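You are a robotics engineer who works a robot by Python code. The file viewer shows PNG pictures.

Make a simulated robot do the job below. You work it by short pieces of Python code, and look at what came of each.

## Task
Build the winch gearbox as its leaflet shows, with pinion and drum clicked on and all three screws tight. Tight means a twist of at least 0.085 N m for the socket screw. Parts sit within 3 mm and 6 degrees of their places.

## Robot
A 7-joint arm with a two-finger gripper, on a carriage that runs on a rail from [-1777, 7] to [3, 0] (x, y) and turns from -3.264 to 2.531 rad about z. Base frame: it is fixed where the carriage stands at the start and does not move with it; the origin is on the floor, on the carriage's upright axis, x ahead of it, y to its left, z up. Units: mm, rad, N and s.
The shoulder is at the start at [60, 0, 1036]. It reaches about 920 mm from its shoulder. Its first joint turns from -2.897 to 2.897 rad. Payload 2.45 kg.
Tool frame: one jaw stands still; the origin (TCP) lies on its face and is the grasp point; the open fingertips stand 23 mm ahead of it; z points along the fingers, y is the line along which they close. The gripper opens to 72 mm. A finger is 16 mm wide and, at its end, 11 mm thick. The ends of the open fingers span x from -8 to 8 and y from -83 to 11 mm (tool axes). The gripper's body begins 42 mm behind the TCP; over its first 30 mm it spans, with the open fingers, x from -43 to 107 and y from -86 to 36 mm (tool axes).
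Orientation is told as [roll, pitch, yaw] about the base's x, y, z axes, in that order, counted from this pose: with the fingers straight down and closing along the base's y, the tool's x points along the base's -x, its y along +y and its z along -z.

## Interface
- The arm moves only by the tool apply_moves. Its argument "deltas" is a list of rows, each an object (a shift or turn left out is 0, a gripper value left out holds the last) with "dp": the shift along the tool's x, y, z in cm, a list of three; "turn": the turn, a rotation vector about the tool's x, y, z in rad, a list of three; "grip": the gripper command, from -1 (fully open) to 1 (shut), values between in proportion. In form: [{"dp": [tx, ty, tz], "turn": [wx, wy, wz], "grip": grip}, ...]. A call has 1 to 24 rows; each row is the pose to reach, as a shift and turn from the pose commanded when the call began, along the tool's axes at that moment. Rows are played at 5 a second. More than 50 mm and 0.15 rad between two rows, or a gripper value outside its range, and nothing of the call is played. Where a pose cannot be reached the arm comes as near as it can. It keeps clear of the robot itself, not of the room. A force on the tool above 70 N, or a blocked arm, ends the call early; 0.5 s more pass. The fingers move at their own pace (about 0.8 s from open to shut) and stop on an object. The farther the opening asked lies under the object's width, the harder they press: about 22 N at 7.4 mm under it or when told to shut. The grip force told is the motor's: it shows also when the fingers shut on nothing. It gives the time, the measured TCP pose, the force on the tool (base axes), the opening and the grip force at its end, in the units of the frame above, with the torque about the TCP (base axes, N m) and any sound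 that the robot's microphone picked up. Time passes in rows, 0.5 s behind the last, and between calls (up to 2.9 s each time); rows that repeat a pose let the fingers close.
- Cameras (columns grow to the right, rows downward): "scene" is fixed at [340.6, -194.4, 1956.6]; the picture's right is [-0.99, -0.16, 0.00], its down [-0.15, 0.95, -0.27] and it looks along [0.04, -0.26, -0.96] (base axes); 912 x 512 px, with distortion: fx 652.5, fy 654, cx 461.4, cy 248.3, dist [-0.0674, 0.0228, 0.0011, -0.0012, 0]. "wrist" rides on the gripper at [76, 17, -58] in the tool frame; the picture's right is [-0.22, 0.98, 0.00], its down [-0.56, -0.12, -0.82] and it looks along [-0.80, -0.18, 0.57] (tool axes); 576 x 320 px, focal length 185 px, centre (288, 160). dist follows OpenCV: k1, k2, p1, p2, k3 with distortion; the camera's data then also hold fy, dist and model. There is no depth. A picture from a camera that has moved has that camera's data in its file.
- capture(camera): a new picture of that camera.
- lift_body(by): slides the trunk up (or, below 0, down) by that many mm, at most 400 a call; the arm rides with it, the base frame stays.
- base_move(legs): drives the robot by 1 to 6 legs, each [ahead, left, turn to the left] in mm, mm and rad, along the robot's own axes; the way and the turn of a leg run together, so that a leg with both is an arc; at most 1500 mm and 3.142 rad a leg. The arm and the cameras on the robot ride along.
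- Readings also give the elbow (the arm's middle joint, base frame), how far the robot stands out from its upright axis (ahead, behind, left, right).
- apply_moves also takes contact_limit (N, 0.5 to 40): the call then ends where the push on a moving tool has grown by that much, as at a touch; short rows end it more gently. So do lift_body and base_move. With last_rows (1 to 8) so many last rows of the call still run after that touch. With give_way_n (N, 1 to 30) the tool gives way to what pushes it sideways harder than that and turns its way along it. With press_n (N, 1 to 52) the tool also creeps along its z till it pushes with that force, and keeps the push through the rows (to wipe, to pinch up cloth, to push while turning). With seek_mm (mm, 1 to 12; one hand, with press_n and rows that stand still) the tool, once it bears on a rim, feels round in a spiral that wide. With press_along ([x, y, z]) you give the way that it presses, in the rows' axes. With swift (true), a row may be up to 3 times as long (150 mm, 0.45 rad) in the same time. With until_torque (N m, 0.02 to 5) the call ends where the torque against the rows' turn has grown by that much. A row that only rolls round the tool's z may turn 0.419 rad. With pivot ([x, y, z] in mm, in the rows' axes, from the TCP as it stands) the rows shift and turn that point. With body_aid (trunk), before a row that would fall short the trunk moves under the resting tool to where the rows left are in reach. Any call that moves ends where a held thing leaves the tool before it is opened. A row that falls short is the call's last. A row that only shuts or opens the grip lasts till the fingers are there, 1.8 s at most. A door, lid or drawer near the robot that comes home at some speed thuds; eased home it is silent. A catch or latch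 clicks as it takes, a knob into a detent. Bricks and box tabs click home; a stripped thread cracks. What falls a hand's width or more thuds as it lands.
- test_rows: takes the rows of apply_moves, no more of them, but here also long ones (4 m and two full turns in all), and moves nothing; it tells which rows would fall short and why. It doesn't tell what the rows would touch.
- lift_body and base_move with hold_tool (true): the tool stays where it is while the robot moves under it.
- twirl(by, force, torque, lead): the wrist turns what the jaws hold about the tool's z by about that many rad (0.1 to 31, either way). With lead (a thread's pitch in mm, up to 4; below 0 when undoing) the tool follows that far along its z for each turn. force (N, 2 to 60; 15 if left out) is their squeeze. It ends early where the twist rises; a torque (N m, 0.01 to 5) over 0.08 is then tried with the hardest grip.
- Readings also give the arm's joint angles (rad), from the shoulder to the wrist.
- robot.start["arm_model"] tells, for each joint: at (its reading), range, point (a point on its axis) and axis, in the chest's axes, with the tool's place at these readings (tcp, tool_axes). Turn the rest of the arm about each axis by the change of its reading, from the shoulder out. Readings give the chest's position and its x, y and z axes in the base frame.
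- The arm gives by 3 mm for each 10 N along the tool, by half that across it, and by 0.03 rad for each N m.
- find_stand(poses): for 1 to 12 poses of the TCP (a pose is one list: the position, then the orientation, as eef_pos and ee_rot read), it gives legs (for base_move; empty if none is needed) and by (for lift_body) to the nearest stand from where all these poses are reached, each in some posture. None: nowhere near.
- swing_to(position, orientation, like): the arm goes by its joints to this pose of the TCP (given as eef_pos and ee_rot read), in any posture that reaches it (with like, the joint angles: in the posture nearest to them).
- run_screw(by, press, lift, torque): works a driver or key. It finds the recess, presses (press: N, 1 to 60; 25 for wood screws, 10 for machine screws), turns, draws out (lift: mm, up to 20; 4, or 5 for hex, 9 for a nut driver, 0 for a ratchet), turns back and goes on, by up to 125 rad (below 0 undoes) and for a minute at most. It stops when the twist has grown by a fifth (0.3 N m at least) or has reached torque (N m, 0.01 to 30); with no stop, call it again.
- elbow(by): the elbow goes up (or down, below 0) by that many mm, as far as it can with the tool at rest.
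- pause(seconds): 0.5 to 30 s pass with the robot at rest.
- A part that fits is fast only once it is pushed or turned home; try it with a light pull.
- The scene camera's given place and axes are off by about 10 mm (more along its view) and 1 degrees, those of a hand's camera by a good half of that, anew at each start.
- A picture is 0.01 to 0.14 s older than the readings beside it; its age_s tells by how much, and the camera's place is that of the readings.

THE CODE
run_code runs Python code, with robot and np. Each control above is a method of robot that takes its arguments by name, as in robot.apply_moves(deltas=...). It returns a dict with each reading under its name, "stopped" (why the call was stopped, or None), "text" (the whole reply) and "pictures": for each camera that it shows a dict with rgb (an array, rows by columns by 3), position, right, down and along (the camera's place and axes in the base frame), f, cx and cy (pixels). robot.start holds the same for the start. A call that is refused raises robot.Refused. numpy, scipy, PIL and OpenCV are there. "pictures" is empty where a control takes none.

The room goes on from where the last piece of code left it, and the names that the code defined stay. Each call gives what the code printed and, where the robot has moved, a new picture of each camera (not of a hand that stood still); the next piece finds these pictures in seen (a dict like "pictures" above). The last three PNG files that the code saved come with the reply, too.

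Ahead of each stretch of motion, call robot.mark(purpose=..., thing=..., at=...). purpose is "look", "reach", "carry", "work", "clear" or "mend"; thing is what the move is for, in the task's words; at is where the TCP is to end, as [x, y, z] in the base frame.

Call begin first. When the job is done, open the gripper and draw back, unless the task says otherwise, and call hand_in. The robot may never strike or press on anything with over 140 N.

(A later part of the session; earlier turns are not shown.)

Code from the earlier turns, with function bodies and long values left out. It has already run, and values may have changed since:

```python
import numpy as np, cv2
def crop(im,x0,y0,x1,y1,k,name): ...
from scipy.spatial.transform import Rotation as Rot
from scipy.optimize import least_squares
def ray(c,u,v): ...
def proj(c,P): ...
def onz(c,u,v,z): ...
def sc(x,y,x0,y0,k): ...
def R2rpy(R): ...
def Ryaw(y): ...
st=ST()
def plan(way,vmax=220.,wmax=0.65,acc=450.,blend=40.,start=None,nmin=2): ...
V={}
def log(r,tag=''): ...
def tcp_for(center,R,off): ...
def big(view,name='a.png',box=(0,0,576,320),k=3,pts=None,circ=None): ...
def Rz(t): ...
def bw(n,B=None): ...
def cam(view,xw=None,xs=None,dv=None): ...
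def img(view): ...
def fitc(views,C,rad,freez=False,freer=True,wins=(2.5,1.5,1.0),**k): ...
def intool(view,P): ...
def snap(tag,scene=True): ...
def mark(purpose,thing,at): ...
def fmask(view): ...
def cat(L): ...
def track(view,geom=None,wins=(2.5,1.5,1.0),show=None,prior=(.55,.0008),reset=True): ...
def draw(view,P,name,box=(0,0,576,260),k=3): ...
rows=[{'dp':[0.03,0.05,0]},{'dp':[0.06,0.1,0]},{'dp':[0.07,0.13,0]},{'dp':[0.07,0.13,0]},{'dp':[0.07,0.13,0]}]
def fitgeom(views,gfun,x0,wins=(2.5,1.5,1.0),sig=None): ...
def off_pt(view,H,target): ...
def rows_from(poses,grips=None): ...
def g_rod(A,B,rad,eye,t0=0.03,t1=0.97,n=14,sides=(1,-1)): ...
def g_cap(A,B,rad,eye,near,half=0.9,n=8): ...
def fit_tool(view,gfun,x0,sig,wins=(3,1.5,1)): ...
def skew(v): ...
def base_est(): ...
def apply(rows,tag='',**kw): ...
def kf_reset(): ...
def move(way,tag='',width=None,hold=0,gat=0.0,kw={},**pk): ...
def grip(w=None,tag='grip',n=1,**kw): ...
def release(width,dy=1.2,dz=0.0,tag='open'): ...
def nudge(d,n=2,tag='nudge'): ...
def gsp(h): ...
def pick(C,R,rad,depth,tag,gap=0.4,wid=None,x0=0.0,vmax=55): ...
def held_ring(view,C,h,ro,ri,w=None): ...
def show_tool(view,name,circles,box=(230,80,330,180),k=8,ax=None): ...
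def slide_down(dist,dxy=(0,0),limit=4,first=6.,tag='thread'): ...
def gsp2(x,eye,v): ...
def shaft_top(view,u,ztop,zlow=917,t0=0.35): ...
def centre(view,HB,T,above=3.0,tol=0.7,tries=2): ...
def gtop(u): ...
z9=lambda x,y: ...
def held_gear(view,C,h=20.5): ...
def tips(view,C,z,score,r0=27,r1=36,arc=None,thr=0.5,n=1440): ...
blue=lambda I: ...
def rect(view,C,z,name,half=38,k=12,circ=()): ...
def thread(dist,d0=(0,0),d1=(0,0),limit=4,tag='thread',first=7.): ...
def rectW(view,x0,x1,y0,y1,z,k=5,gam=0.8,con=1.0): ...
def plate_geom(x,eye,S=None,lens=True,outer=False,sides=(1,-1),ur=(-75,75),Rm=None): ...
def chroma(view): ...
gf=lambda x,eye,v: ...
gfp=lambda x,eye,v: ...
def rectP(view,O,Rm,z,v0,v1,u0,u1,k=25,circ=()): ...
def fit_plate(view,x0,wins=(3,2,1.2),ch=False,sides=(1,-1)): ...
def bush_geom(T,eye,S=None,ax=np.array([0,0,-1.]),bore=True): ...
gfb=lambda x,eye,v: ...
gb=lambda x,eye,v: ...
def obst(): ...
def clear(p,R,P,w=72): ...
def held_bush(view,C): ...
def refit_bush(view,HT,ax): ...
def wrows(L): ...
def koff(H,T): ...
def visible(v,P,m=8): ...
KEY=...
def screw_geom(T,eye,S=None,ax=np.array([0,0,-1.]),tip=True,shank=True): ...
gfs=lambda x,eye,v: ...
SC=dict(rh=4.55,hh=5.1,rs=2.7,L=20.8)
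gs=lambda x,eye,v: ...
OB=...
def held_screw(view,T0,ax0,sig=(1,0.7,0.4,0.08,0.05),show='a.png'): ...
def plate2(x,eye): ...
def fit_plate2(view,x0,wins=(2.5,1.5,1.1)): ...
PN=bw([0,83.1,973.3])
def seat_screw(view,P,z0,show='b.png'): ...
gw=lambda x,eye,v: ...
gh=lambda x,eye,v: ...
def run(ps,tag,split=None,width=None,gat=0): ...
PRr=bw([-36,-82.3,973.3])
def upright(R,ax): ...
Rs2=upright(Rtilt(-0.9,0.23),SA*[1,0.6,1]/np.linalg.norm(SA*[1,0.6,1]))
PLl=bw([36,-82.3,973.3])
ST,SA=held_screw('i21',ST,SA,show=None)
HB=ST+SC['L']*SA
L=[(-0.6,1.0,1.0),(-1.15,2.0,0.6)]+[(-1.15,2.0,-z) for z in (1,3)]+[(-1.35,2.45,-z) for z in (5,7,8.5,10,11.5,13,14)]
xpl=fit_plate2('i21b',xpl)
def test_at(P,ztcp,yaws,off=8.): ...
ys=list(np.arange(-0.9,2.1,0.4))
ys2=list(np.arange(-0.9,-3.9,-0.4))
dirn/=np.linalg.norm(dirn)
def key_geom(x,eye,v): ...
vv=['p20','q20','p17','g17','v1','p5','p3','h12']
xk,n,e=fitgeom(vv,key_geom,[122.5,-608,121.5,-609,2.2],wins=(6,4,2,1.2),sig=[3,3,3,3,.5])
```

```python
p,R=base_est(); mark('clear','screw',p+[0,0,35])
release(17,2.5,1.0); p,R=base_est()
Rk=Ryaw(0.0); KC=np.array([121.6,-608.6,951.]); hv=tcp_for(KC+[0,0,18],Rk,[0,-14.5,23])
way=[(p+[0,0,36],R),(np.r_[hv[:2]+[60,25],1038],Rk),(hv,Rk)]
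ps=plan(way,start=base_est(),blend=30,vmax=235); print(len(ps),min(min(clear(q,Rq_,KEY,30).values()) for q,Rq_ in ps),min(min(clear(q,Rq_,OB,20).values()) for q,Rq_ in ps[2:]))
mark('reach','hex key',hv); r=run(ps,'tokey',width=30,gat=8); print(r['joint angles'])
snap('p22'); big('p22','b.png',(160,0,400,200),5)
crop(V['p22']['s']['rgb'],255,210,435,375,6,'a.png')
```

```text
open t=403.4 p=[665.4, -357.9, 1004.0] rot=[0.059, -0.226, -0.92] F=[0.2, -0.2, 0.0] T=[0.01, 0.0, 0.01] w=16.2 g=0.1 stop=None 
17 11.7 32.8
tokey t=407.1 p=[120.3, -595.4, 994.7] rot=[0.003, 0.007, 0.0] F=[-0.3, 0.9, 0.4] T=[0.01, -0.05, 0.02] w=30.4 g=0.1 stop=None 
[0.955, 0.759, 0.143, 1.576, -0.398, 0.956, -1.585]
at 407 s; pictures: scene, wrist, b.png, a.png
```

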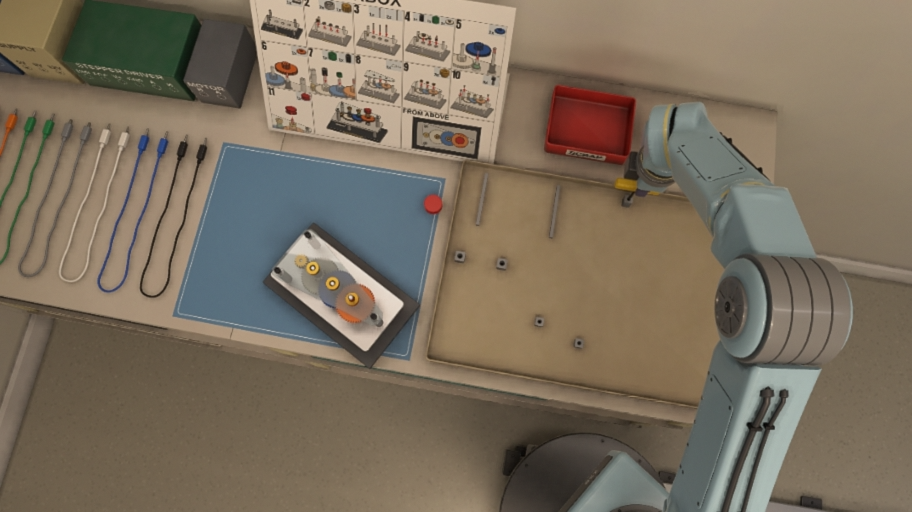

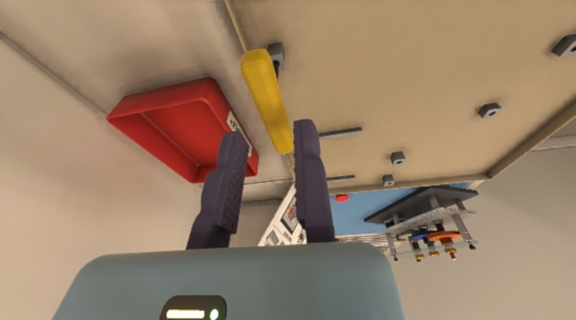

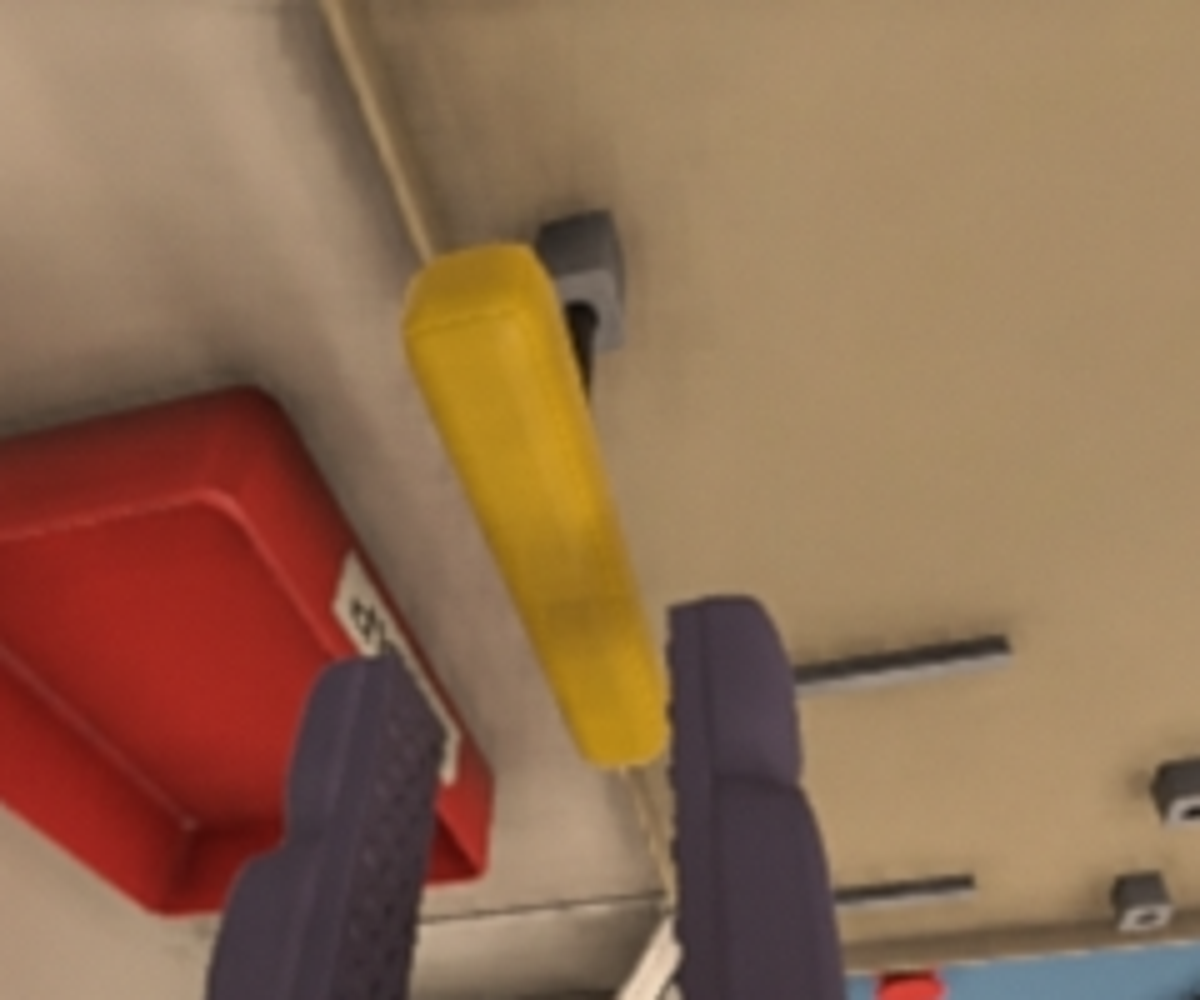

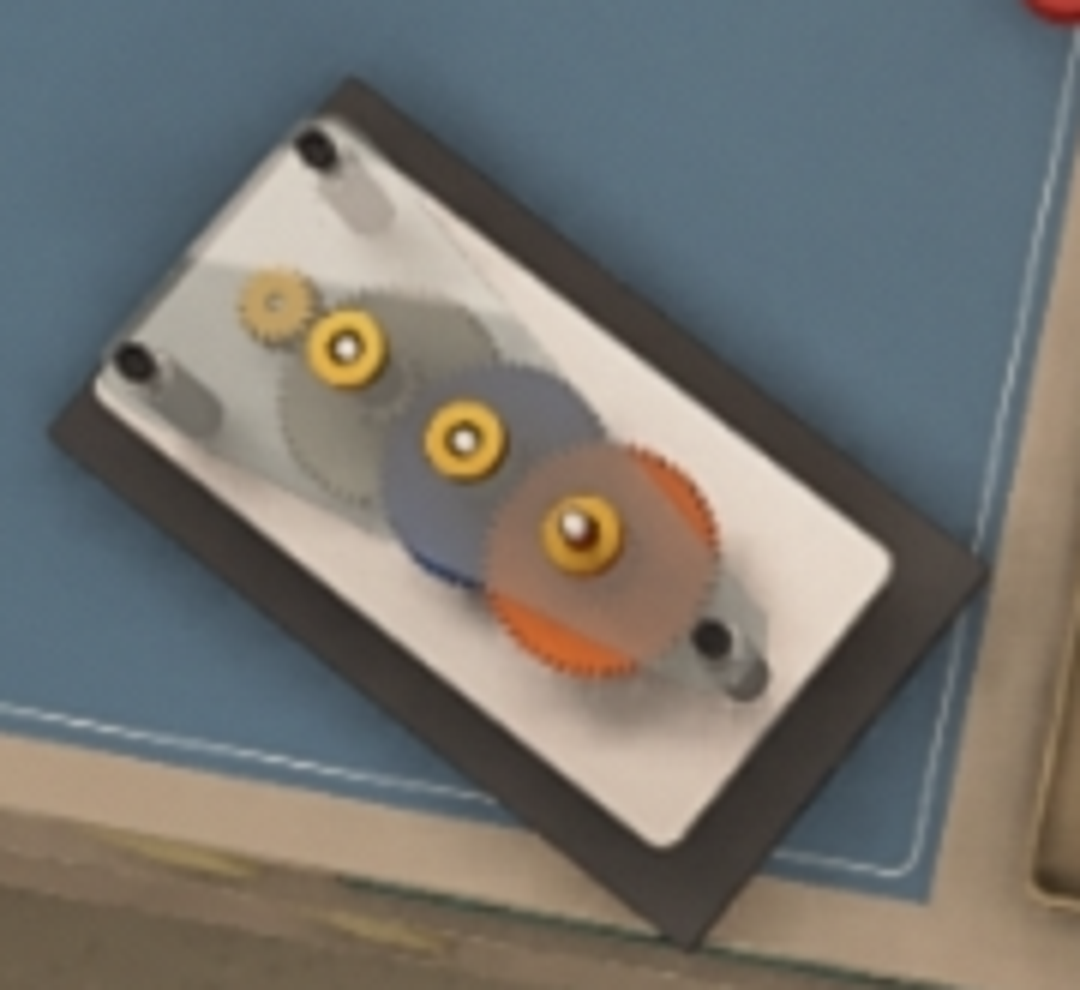

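```python
from skimage import measure if False else None
```

```text
Traceback (most recent call last):
  File "code171", line 1
    from skimage import measure if False else None
                                ^^
SyntaxError: invalid syntax
at 407 s; pictures: none, as the robot has not moved
```

```python
def yellow_edge(view):
    I=img(view).astype(float); s=(np.minimum(I[...,0],I[...,1]*1.35)-I[...,2])/(I[...,0]+25); s=np.where(I[...,1]>0.5*I[...,0],s,0)
    k=4; S=cv2.resize(s,None,fx=k,fy=k,interpolation=cv2.INTER_CUBIC); m=(S>0.52).astype(np.uint8)
    n,lab,stt,cen=cv2.connectedComponentsWithStats(m); i=1+np.argmax(stt[1:,4])
    cn=max(cv2.findContours((lab==i).astype(np.uint8),cv2.RETR_EXTERNAL,cv2.CHAIN_APPROX_NONE)[0],key=len)[:,0,:]; uv=(cn[::6]+0.5)/k-0.5
    ok=(uv[:,0]>2)&(uv[:,0]<573)&(uv[:,1]>2)&(uv[:,1]<317)
    mk=cv2.dilate(fmask(view).astype(np.uint8),np.ones((3,3),np.uint8))>0
    ok&=~mk[np.clip(uv[:,1].round().astype(int),0,319),np.clip(uv[:,0].round().astype(int),0,575)]
    return uv[ok]
def box_res(c,uv,C,Rm,h,rc):
    D=np.array([ray(c,*q) for q in uv]); t0=((C-c['position'])@D.T); t=t0[:,None]+np.arange(-45,45.1,0.5)[None]
    q=(c['position']+t[...,None]*D[:,None]-C)@Rm; d=np.abs(q)-(np.array(h)-rc)
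    return (np.linalg.norm(np.maximum(d,0),axis=-1)+np.minimum(d.max(-1),0)-rc).min(1)
E={v:yellow_edge(v) for v in ['p22','p20','q20','v1','p5']}; print({v:len(e) for v,e in E.items()})
f=lambda x: np.concatenate([box_res(cam(v),uv,x[:3],Rz(x[3]),x[4:7],x[7])*(1 if v in('p22','p20') else 0.5) for v,uv in E.items()])
so=least_squares(f,[121.6,-608.6,951,0,36,8,8,4.],loss='cauchy',f_scale=0.3,diff_step=None,x_scale=[1,1,1,.02,1,1,1,1]); KB=so.x; print(KB.round(3),np.median(np.abs(so.fun)))
f1=lambda x: np.r_[box_res(cam('p22'),E['p22'],x[:3],Rz(x[3]),KB[4:7],KB[7]),(x[2]-KB[2])*1.5]
s1=least_squares(f1,KB[:4],loss='cauchy',f_scale=0.3,x_scale=[1,1,1,.02]); print(s1.x.round(3),np.median(np.abs(s1.fun)))
```

```text
{'p22': 132, 'p20': 220, 'q20': 143, 'v1': 70, 'p5': 28}
[ 120.751 -608.497  950.783   -0.001   36.464    7.543    8.606    4.295] 0.08456404905494797
[ 119.628 -608.555  950.732    0.002] 0.12557239810912613
at 407 s; pictures: none, as the robot has not moved
```

```python
V['p22']['dv']=np.array([1.1,0,0,0,0,0.]); KC=np.array([120.9,-608.5,950.8])
b=tcp_for(KC,Rk,[0,-7.9,-2.0]); mark('reach','hex key',b)
move([(b+[0,3,22],Rk),(b+[0,1.5,6],Rk),(b,Rk)],'down',vmax=70,blend=4); grip(); snap('g22')
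big('g22','b.png',(160,0,400,250),4)
```

```text
down t=408.4 p=[120.1, -600.3, 948.2] rot=[0.005, 0.001, 0.0] F=[-0.7, 0.0, -0.6] T=[0.0, 0.03, 0.02] w=30.4 g=0.1 stop=None 
grip t=409.2 p=[120.1, -600.5, 948.6] rot=[-0.001, -0.001, 0.0] F=[-0.7, -0.5, 0.0] T=[-0.08, -0.03, 0.02] w=15.0 g=21.8 stop=None mean force: [0.04, -0.57, -0.24]
at 409 s; pictures: scene, wrist, b.png
```

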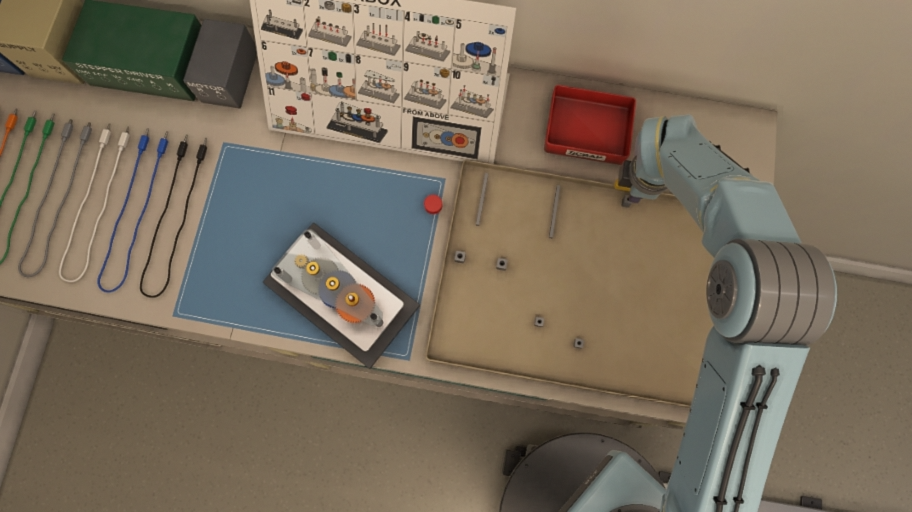

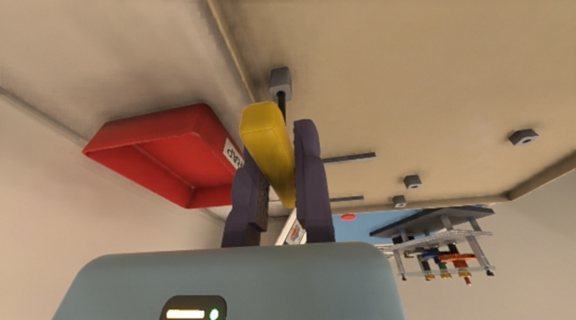

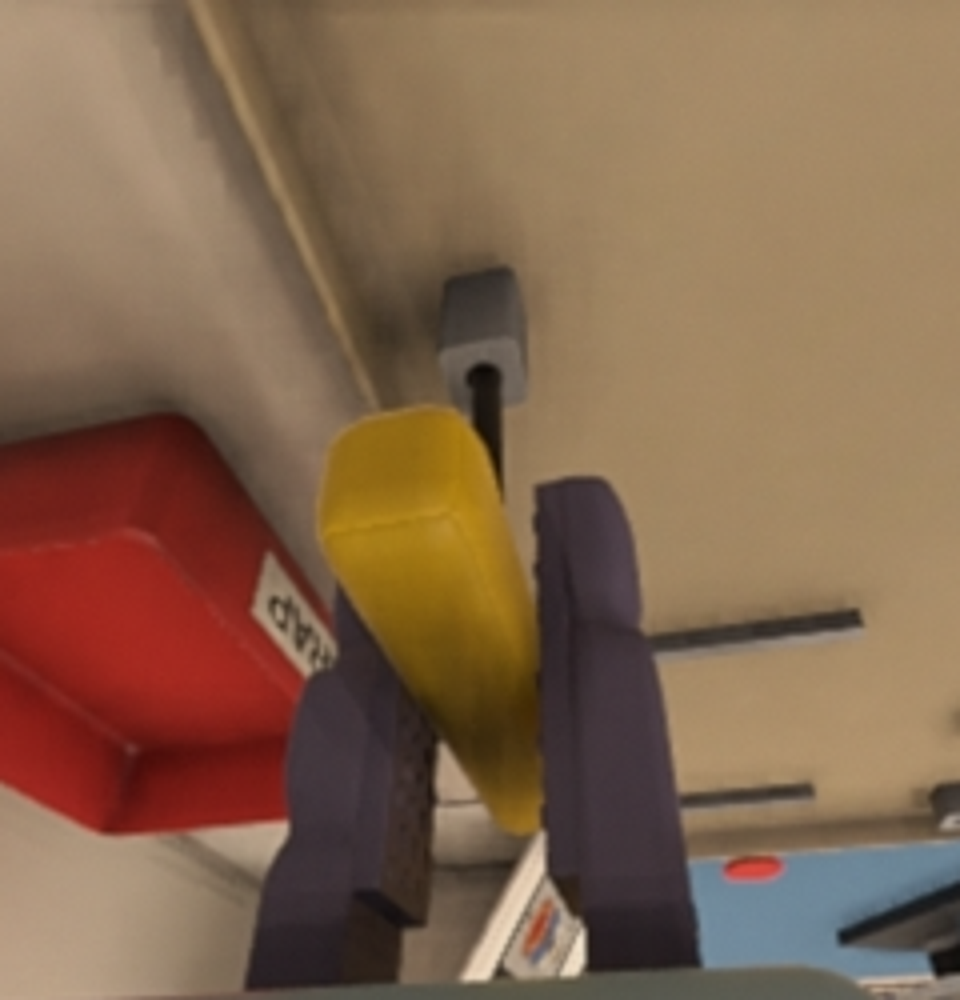

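```python
def fit_handle(view):
    uv=yellow_edge(view); T=cam('T')
    f=lambda x: np.r_[box_res(T,uv,x[:3],Rot.from_rotvec([0,x[3],x[4]]).as_matrix(),KB[4:7],KB[7]),(x[1]+7.5)/0.5*0.15,x[4]/0.02*0.15]
    s=least_squares(f,[0,-7.5,-2,0,0],loss='cauchy',f_scale=0.3,x_scale=[1,1,1,.02,.02]); print('handle',s.x.round(3),len(uv),np.median(np.abs(s.fun)).round(2)); return s.x
kh=fit_handle('g22')
Ph=onz(cam('g22'),*sc(484,378,160,0,4),889); print(Ph.round(1),intool('g22',Ph).round(1))
KT=np.array([-0.5,-7.5,84.]); p,R=base_est(); p_key=p.copy(); R_key=R.copy()
SN=bw([0,83.1,982.7]); a=tcp_for(SN+[0,0,11],Rk,KT); mark('carry','hex key',a)
r=move([(p+[0,0,75],R),(np.r_[a[:2]+[-90,-70],1092],Rk),(np.r_[a[:2],1092],Rk),(a,Rk)],'carry',blend=30,vmax=200,acc=300)
snap('h22'); track('h22',show='a.png'); kh=fit_handle('h22')
big('h22','b.png',(240,30,330,130),10)
```

```text
handle [ 1.6   -6.11  -2.958  0.008 -0.013] 76 0.17
[ 119.4 -608.7  889. ] [ 0.9 -8.6 59.9]
carry t=413.3 p=[500.2, -311.6, 1079.2] rot=[0.001, -0.001, 0.0] F=[0.2, -0.3, -1.1] T=[-0.01, -0.01, 0.02] w=15.0 g=21.9 stop=None 
track h22 [ 0.86 -0.1  -0.02] [ 0.  -0.4  0.5] n 177 med px 0.31
handle [ 1.327 -6.292 -2.262  0.01  -0.007] 71 0.13
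at 413 s; pictures: scene, wrist, a.png, b.png
```

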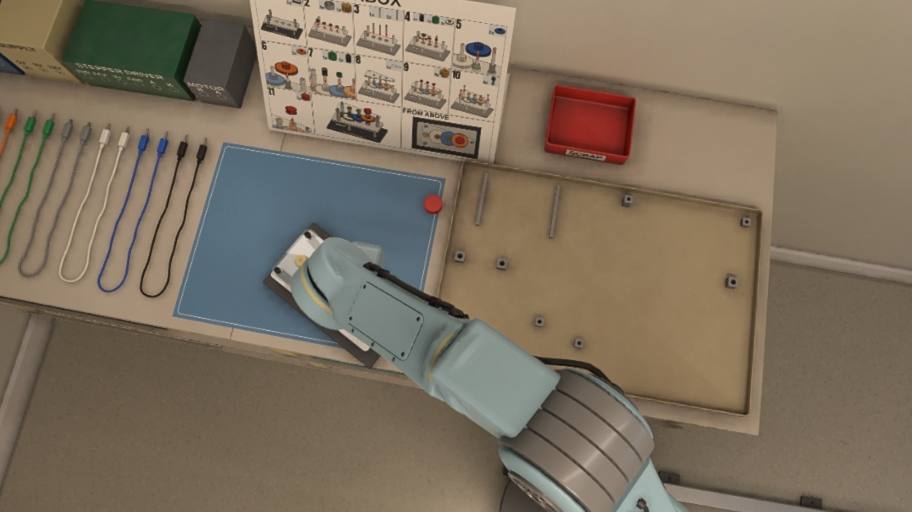

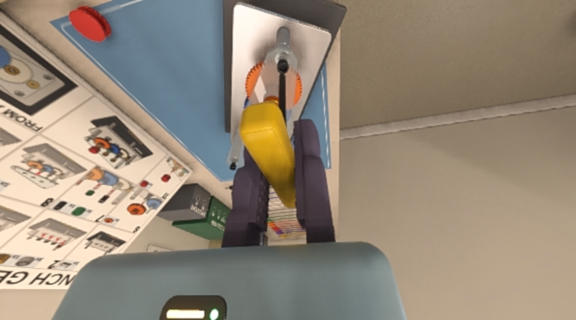

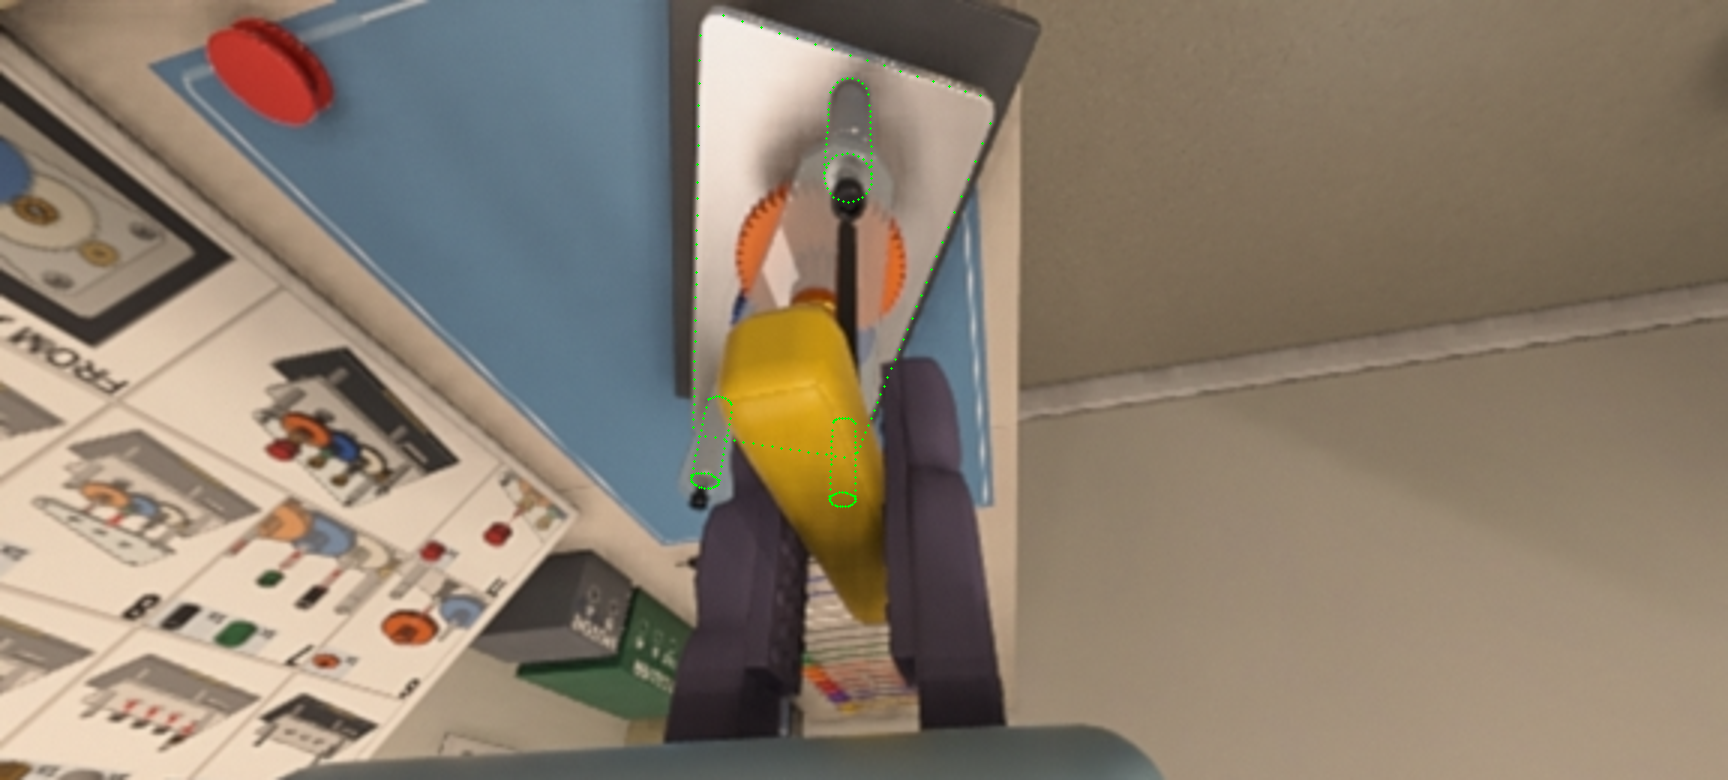

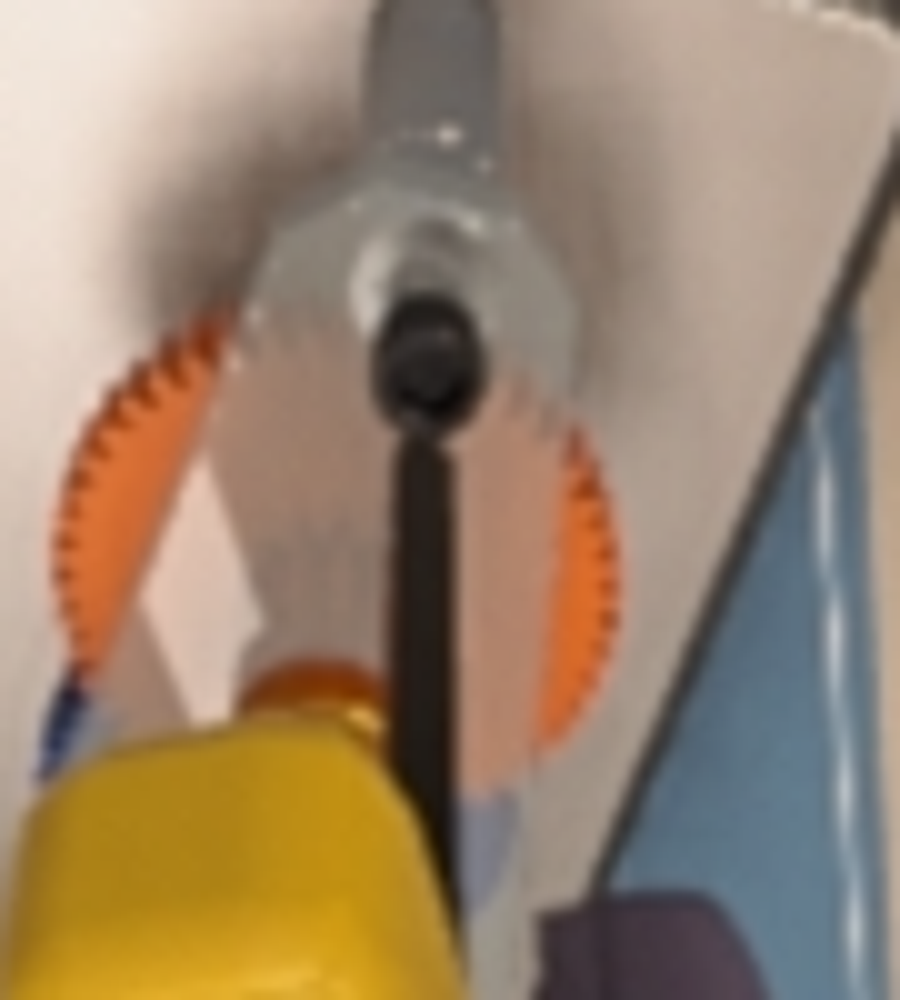

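```python
T=cam('T')
for z in(70,74,78,82,86):
    d=ray(T,*sc(424,432,240,30,10)); P=T['position']+d*(z-T['position'][2])/d[2]; print(z,(P-[2.1,0.5,0]).round(2))
def keyfit(view,x0,xs=0.8,sx=0.15):
    g=lambda x,eye: cat([g_rod([xs,x[3],20.],np.array(x[:3]),2.2,eye,0.45,0.95,24),g_cap(np.array(x[:3]),np.array(x[:3])-[0,0,5.],2.1,eye,True,1.0,8)])
    x,n,e=fit_tool(view,g,np.r_[x0,-7.5],[sx,1.5,6,0.5],wins=(2.5,1.5,1)); print('key tip',x.round(2),n,e); return x[:3]
KT=keyfit('h22',[0.8,-7.5,76.])
xN=seat_screw('h22',PN,982.7,show=None)
print(intool('h22',xN).round(2))
for v in ['p20','q20']:
    print(v,fitc(v,[121.2,-608.6,889],3.1,wins=(3,2,1))[:3])
big('p20','b.png',(410,0,510,60),10)
```

```text
70 [ 8.27 -5.89 70.  ]
74 [ 6.07 -6.49 74.  ]
78 [ 3.87 -7.09 78.  ]
82 [ 1.67 -7.7  82.  ]
86 [-0.53 -8.3  86.  ]
key tip [ 0.85 -7.72 81.46 -7.41] 52 0.2
head top [ 500.59 -319.13  982.42] 45 0.19 gap to plate 4.02
[ 0.01 -8.04 95.7 ]
p20 (array([ 120.343, -607.765,  889.   ]), np.float64(3.250853013328072), 0.0905692580498269)
q20 (array([ 120.078, -608.031,  889.   ]), np.float64(3.272848695558135), 0.10944600089314724)
at 413 s; pictures: b.png
```

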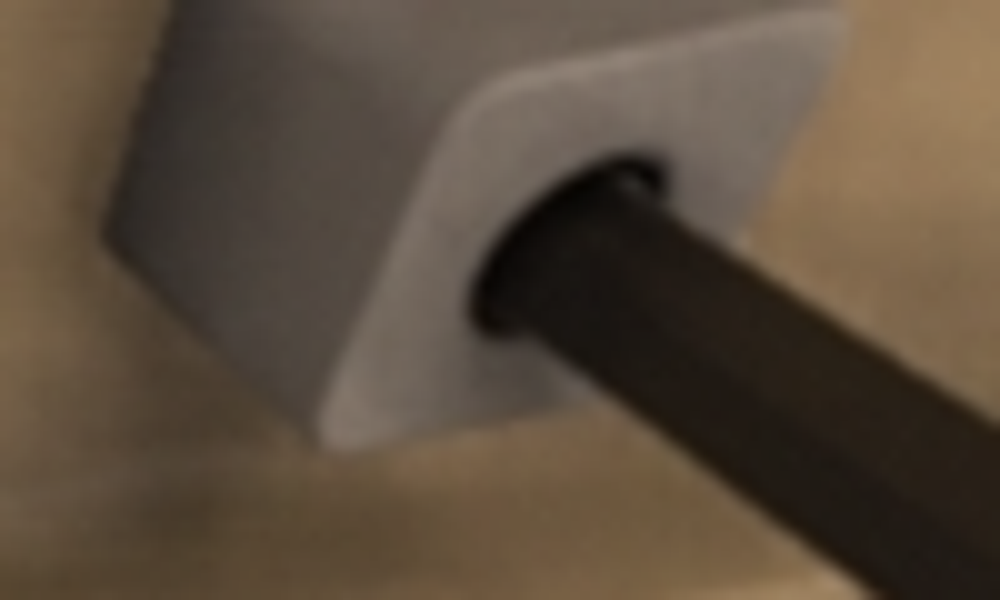

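```python
KT=np.array([0.5,-7.7,82.2]); k=koff(KT,xN); o=off_pt('h22',KT,xN); print(k.round(2),o.round(2))
d=-(0.7*k+0.3*o); d[2]+=6; nudge(d,n=2); snap('h22b',False); track('h22b'); print(off_pt('h22b',KT,xN).round(2))
mark('work','screw',tcp_for(xN-[0,0,7],Rk,KT))
r=robot.run_screw(by=60,press=10,lift=5,torque=0.13); print(r['text']); st.r=r; kf_reset()
snap('i22'); track('i22'); big('i22','b.png',(220,20,350,140),8)
```

```text
[-0.61  0.1  13.39] [-0.49  0.31 13.51]
nudge t=414.0 p=[499.8, -311.5, 1070.3] rot=[0.001, -0.001, 0.0] F=[0.0, -0.2, -0.4] T=[0.03, 0.03, 0.01] w=15.0 g=21.5 stop=None 
track h22b [ 0.58 -0.34  0.01] [-0.  -0.3  0.3] n 167 med px 0.3
[-0.55 -0.45  5.32]
time: 475.5
eef_pos: [503.2, -312.8, 1071.2]
ee_rot: [0.082, 0.002, 1.145]
contact_force: [0.2, -0.4, -0.9]
torque: [0.01, -0.01, -0.02]
width: 14.4
grip_force: 21.6
joint angles: [-0.749, 1.283, -1.644, 1.592, 0.513, 2.065, 2.991]
elbow: [439.9, -8.2, 1218.3]
trunk travel left (down, up): [-586.0, 4.0]
robot x, y, heading: [-0.7, 2.3, -0.584]
stands out: [680.0, 1733.0, 314.0, 1183.0]
chest position: [-1.0, -0.2, 1102.2]
chest axes: [[0.837, -0.5473, 0.0], [0.5473, 0.837, 0.0], [0.0, 0.0, 1.0]]
turned: 11.414
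track i22 [-0.56 -1.51  0.24] [-0.7 -0.2  0.3] n 232 med px 0.21
at 476 s; pictures: scene, wrist, b.png
```

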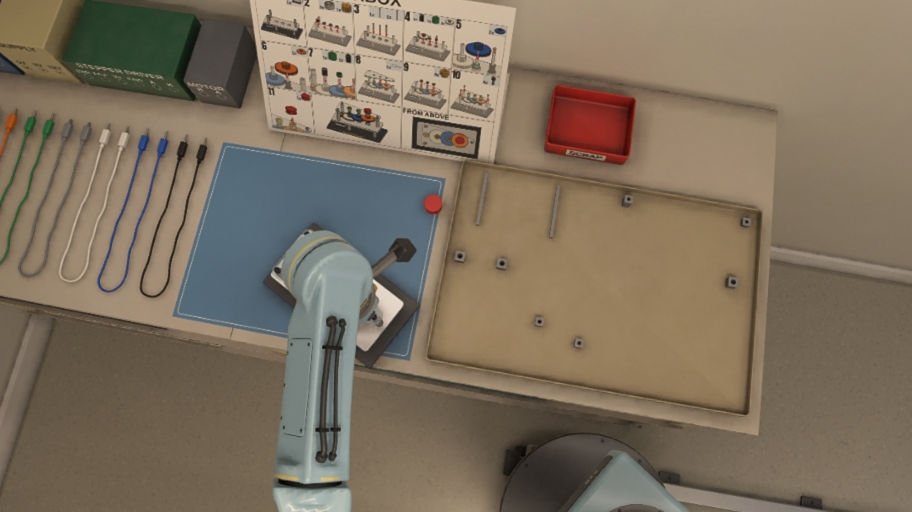

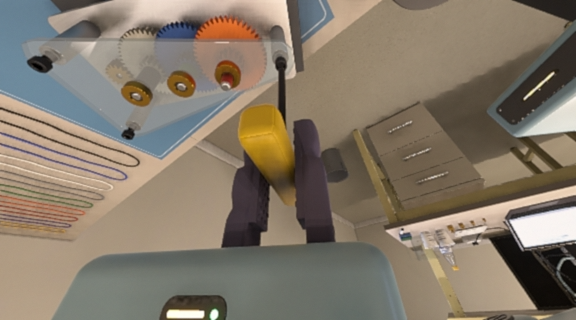

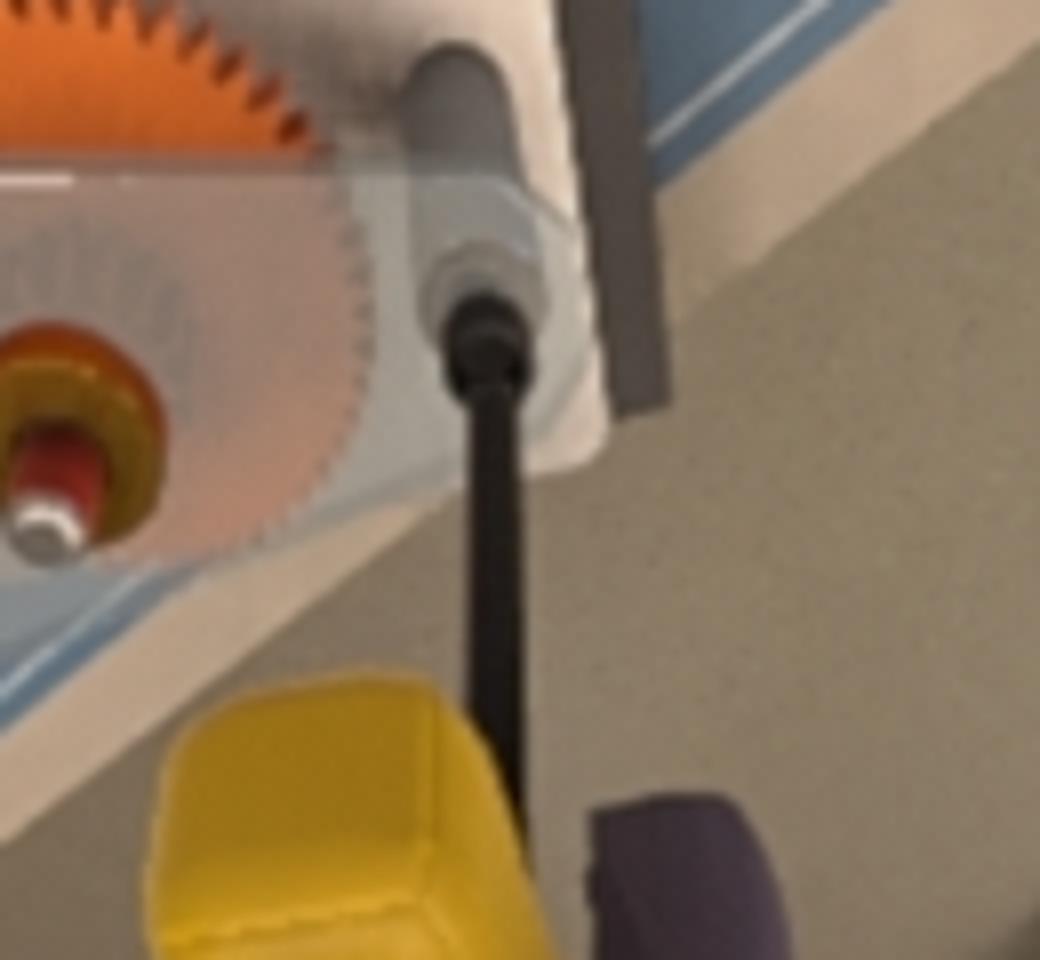

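```python
kh=fit_handle('i22'); KT2=keyfit('i22',KT,xs=0.5)
def head_z(view,P,z0,show='b.png'):
    def g(x,eye,v):
        T=np.array(x); F=T-[0,0,SC['hh']]
        return cat([g_rod(T,F,SC['rh'],eye,0.15,0.85,6),g_cap(F,T,SC['rh'],eye,True,1.4,16)]+[tuple(q[s] for q in g_cap(T,F,SC['rh']-0.15,eye,False,1.5,19)) for s in(slice(0,5),slice(14,19))])
    x,n,e=fitgeom([view],g,[P[0],P[1],z0],wins=(2.5,1.5,1.1),sig=[0.2,0.2,3]); print(view,'head top',x.round(2),n,e,'gap',round(x[2]-SC['hh']-973.3,2))
    if show:
        u,v_=proj(cam(view),x)[0]; u=int(np.clip(u,25,550)); v_=int(np.clip(v_,25,294)); draw(view,g(x,cam(view)['position'],0)[0],show,(u-25,v_-25,u+25,v_+25),16)
    return x
head_z('h22',PN,982.5,None); head_z('h22b',PN,982.5,None); xN=head_z('i22',PN,981.3)
head_z('i22',PRr,982.5,'a.png'); head_z('i22',PLl,982.5,None)
print(off_pt('i22',KT2,xN).round(2)); xpl=fit_plate2('i22',xpl)
```

```text
handle [ 2.259 -7.545 -4.287  0.041  0.043] 66 0.14
key tip [ 0.55 -8.45 89.54 -7.65] 51 0.35
h22 head top [ 500.7  -319.19  981.72] 38 0.2 gap 3.32
h22b head top [ 500.74 -319.1   981.39] 38 0.19 gap 2.99
i22 head top [ 500.72 -319.42  980.73] 38 0.1 gap 2.33
i22 head top [ 631.4  -426.94  982.47] 35 0.31 gap 4.07
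i22 head top [ 664.37 -363.06  983.01] 36 0.1 gap 4.61
[2.48 4.04 0.44]
plate [ 574.838 -357.988  973.431    1.095] 216 0.2 hole-post (world): {'N': array([ 0.2 , -0.57]), 'L': array([ 0.13, -0.83]), 'R': array([ 0.03, -0.78])}
at 476 s; pictures: b.png, a.png
```

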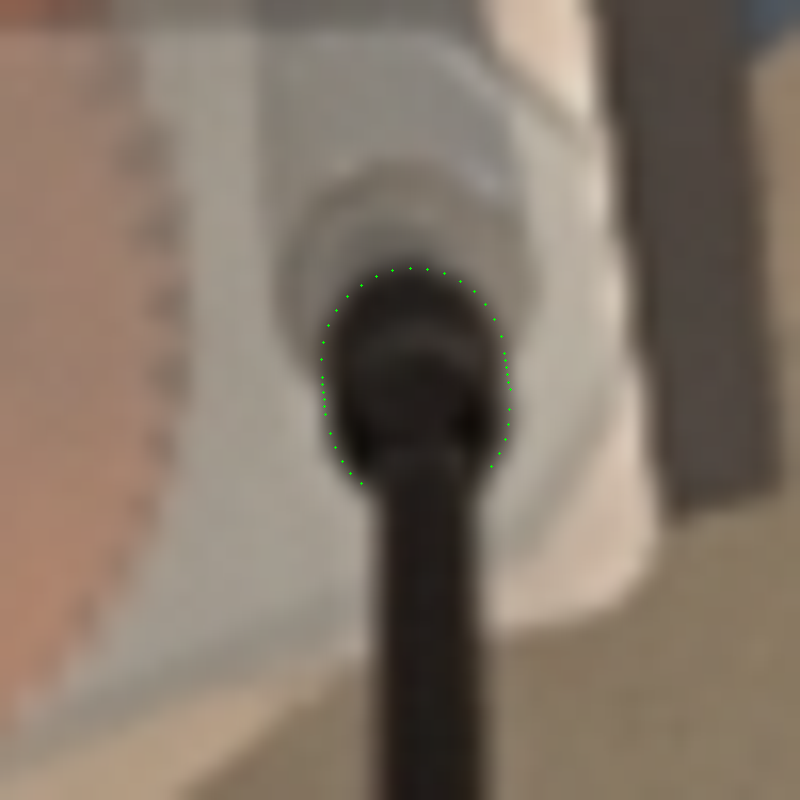

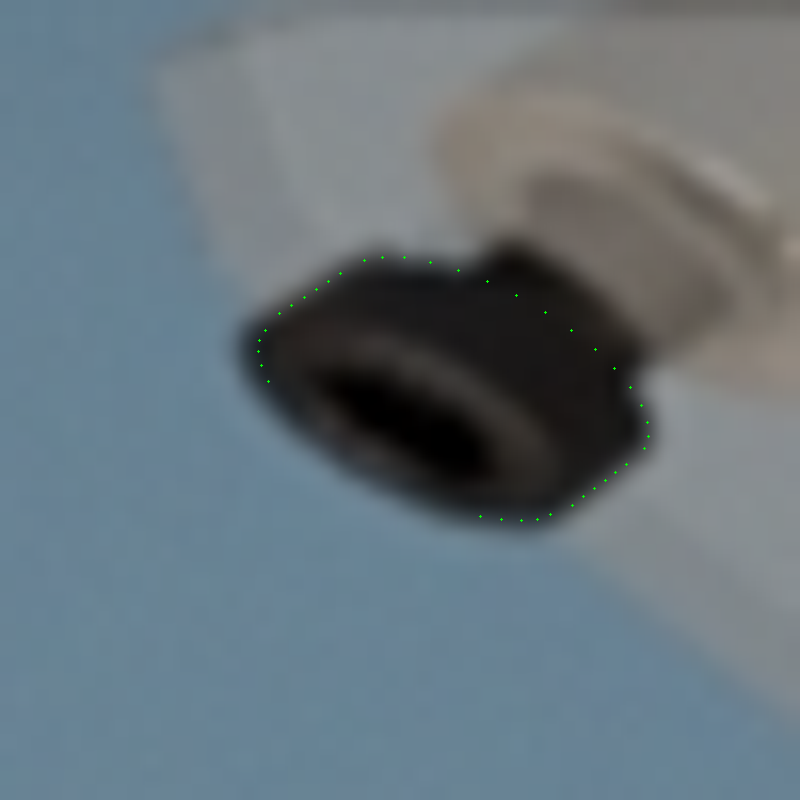

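```python
def tip_px(view,u,v,z=81.5):
    T=cam('T'); d=ray(T,u,v); return T['position']+d*(z-T['position'][2])/d[2]-[2.1,0.5,0]
u,v_=proj(cam('i22'),xN)[0]; KT=tip_px('i22',*sc(422,452,int(u)-25,int(v_)-25,16)); print(KT.round(2),off_pt('i22',KT,xN).round(2))
def roll_rows(ang,step=0.4):
    n=int(np.ceil(abs(ang)/step))+2; w=np.ones(n); w[0]=w[-1]=0.3; w[1]=w[-2]=0.75; c=np.cumsum(w)/w.sum()*ang
    return [{'turn':[0,0,float(q)]} for q in c]
p,R=base_est(); yaw=R2rpy(R)[2]; Ru=Ryaw(yaw+0.1); a=tcp_for(xN+[0,0,9],Ru,KT)
mark('work','screw',a)
r=move([(a,Ru)],'erect',vmax=40,wmax=0.3); print(r['joint angles'],r.get("joints allow a turn about the tool's z of"))
snap('j22',False); track('j22'); KT=keyfit('j22',KT,xs=KT[0],sx=0.15); print(off_pt('j22',KT,xN).round(2))
rows=roll_rows(-7.4); print(len(rows),robot.test_rows(deltas=rows)['text'][:300])
big('j22','b.png',(220,20,350,140),8,pts=[xN])
```

```text
[ 5.82 -7.44 81.5 ] [-0.01 -0.59  8.55]
erect t=476.5 p=[496.2, -311.6, 1072.1] rot=[0.005, -0.005, 1.242] F=[-0.7, 0.1, -1.0] T=[0.0, -0.02, -0.01] w=14.4 g=21.6 stop=None 
[-0.768, 1.347, -1.735, 1.674, 0.595, 2.122, 2.789] [0.698, -6.283]
track j22 [-0.29 -0.63  0.51] [-0.5 -0.3  0.3] n 193 med px 0.28
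key tip [ 5.86 -7.08 82.73 -6.12] 56 0.18
[0.12 0.12 8.27]
Traceback (most recent call last):
  File "code178", line 11, in <module>
    rows=roll_rows(-7.4); print(len(rows),robot.test_rows(deltas=rows)['text'][:300])
                                          ~~~~~~~~~~~~~~~^^^^^^^^^^^^^
Refused: -6.993193717277487 is not a number from -6.98132 to 6.98132
at 477 s; pictures: scene, wrist
```

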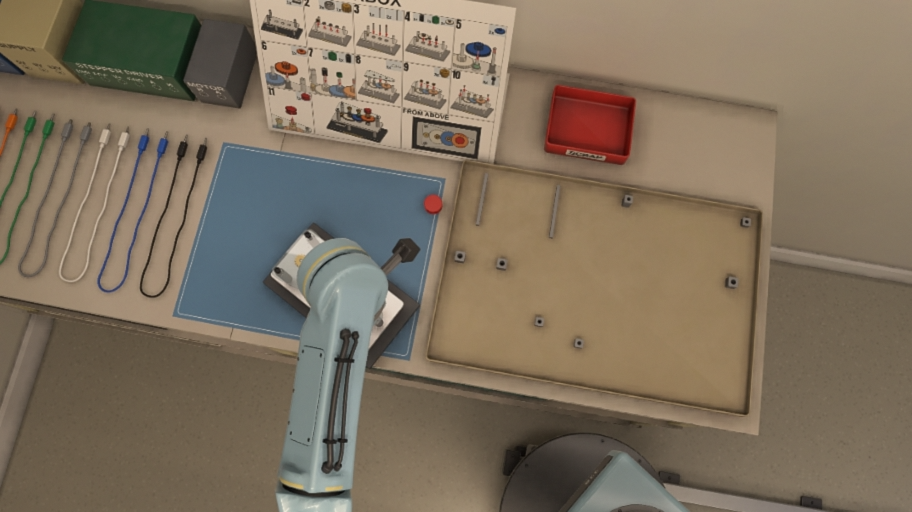

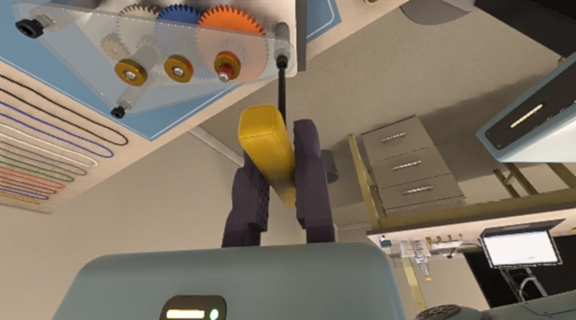

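```python
rows=roll_rows(-6.9); print(len(rows)); tr=robot.test_rows(deltas=rows)['text']; print(tr[:300])
if 'every row' in tr:
    r=robot.apply_moves(deltas=rows,pivot=[float(q) for q in KT]); log(r,'unwind'); kf_reset(); print(r['joint angles'],r.get("joints allow a turn about the tool's z of"))
    snap('k22',False); track('k22'); xN=head_z('k22',PN,980.7,None); KT=keyfit('k22',KT,xs=KT[0],sx=0.15); print(off_pt('k22',KT,xN).round(2)); kh=fit_handle('k22')
    big('k22','b.png',(220,20,350,140),8,pts=[xN])
```

```text
20
every row is in reach
Traceback (most recent call last):
  File "code179", line 3, in <module>
    r=robot.apply_moves(deltas=rows,pivot=[float(q) for q in KT]); log(r,'unwind'); kf_reset(); print(r['joint angles'],r.get("joints allow a turn about the tool's z of"))
Refused: row 2 steps farther than a row can; nothing moved
at 477 s; pictures: scene, wrist
```

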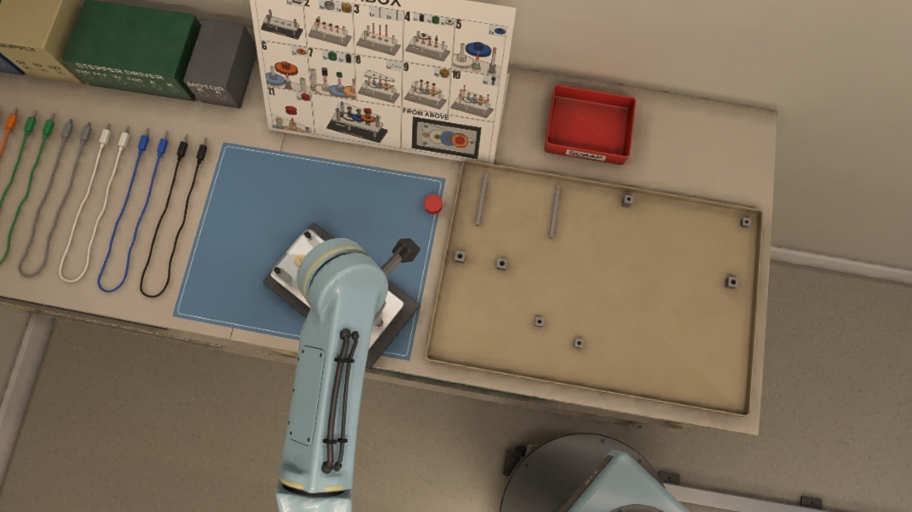

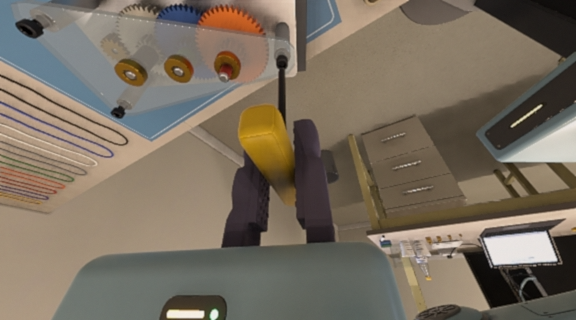

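```python
r=robot.apply_moves(deltas=rows); log(r,'unwind'); kf_reset(); print(r['joint angles'],r.get("joints allow a turn about the tool's z of"))
snap('k22',False); track('k22'); xN=head_z('k22',PN,980.7,None); KT=keyfit('k22',KT,xs=KT[0],sx=0.15); print(off_pt('k22',KT,xN).round(2),intool('k22',xN).round(2)); kh=fit_handle('k22')
big('k22','b.png',(220,20,350,140),8,pts=[xN])
```

```text
unwind t=481.0 p=[496.4, -311.9, 1072.0] rot=[0.002, 0.0, 1.861] F=[0.3, 0.2, -0.1] T=[0.02, 0.04, 0.0] w=14.4 g=21.8 stop=None 
[0.024, 0.565, 0.063, 1.674, -0.328, 1.056, -2.665] [6.283, -0.698]
track k22 [-0.27 -0.7  -0.16] [-0.1 -0.   0.1] n 84 med px 0.2
k22 head top [ 500.55 -319.47  979.8 ] 38 0.21 gap 1.4
key tip [ 5.9  -6.98 80.99 -6.15] 54 0.21
[ 3.62  3.39 10.75] [ 8.11 -2.55 91.75]
handle [ 1.04  -7.105  2.622  0.203 -0.006] 75 0.21
at 481 s; pictures: scene, wrist, b.png
```

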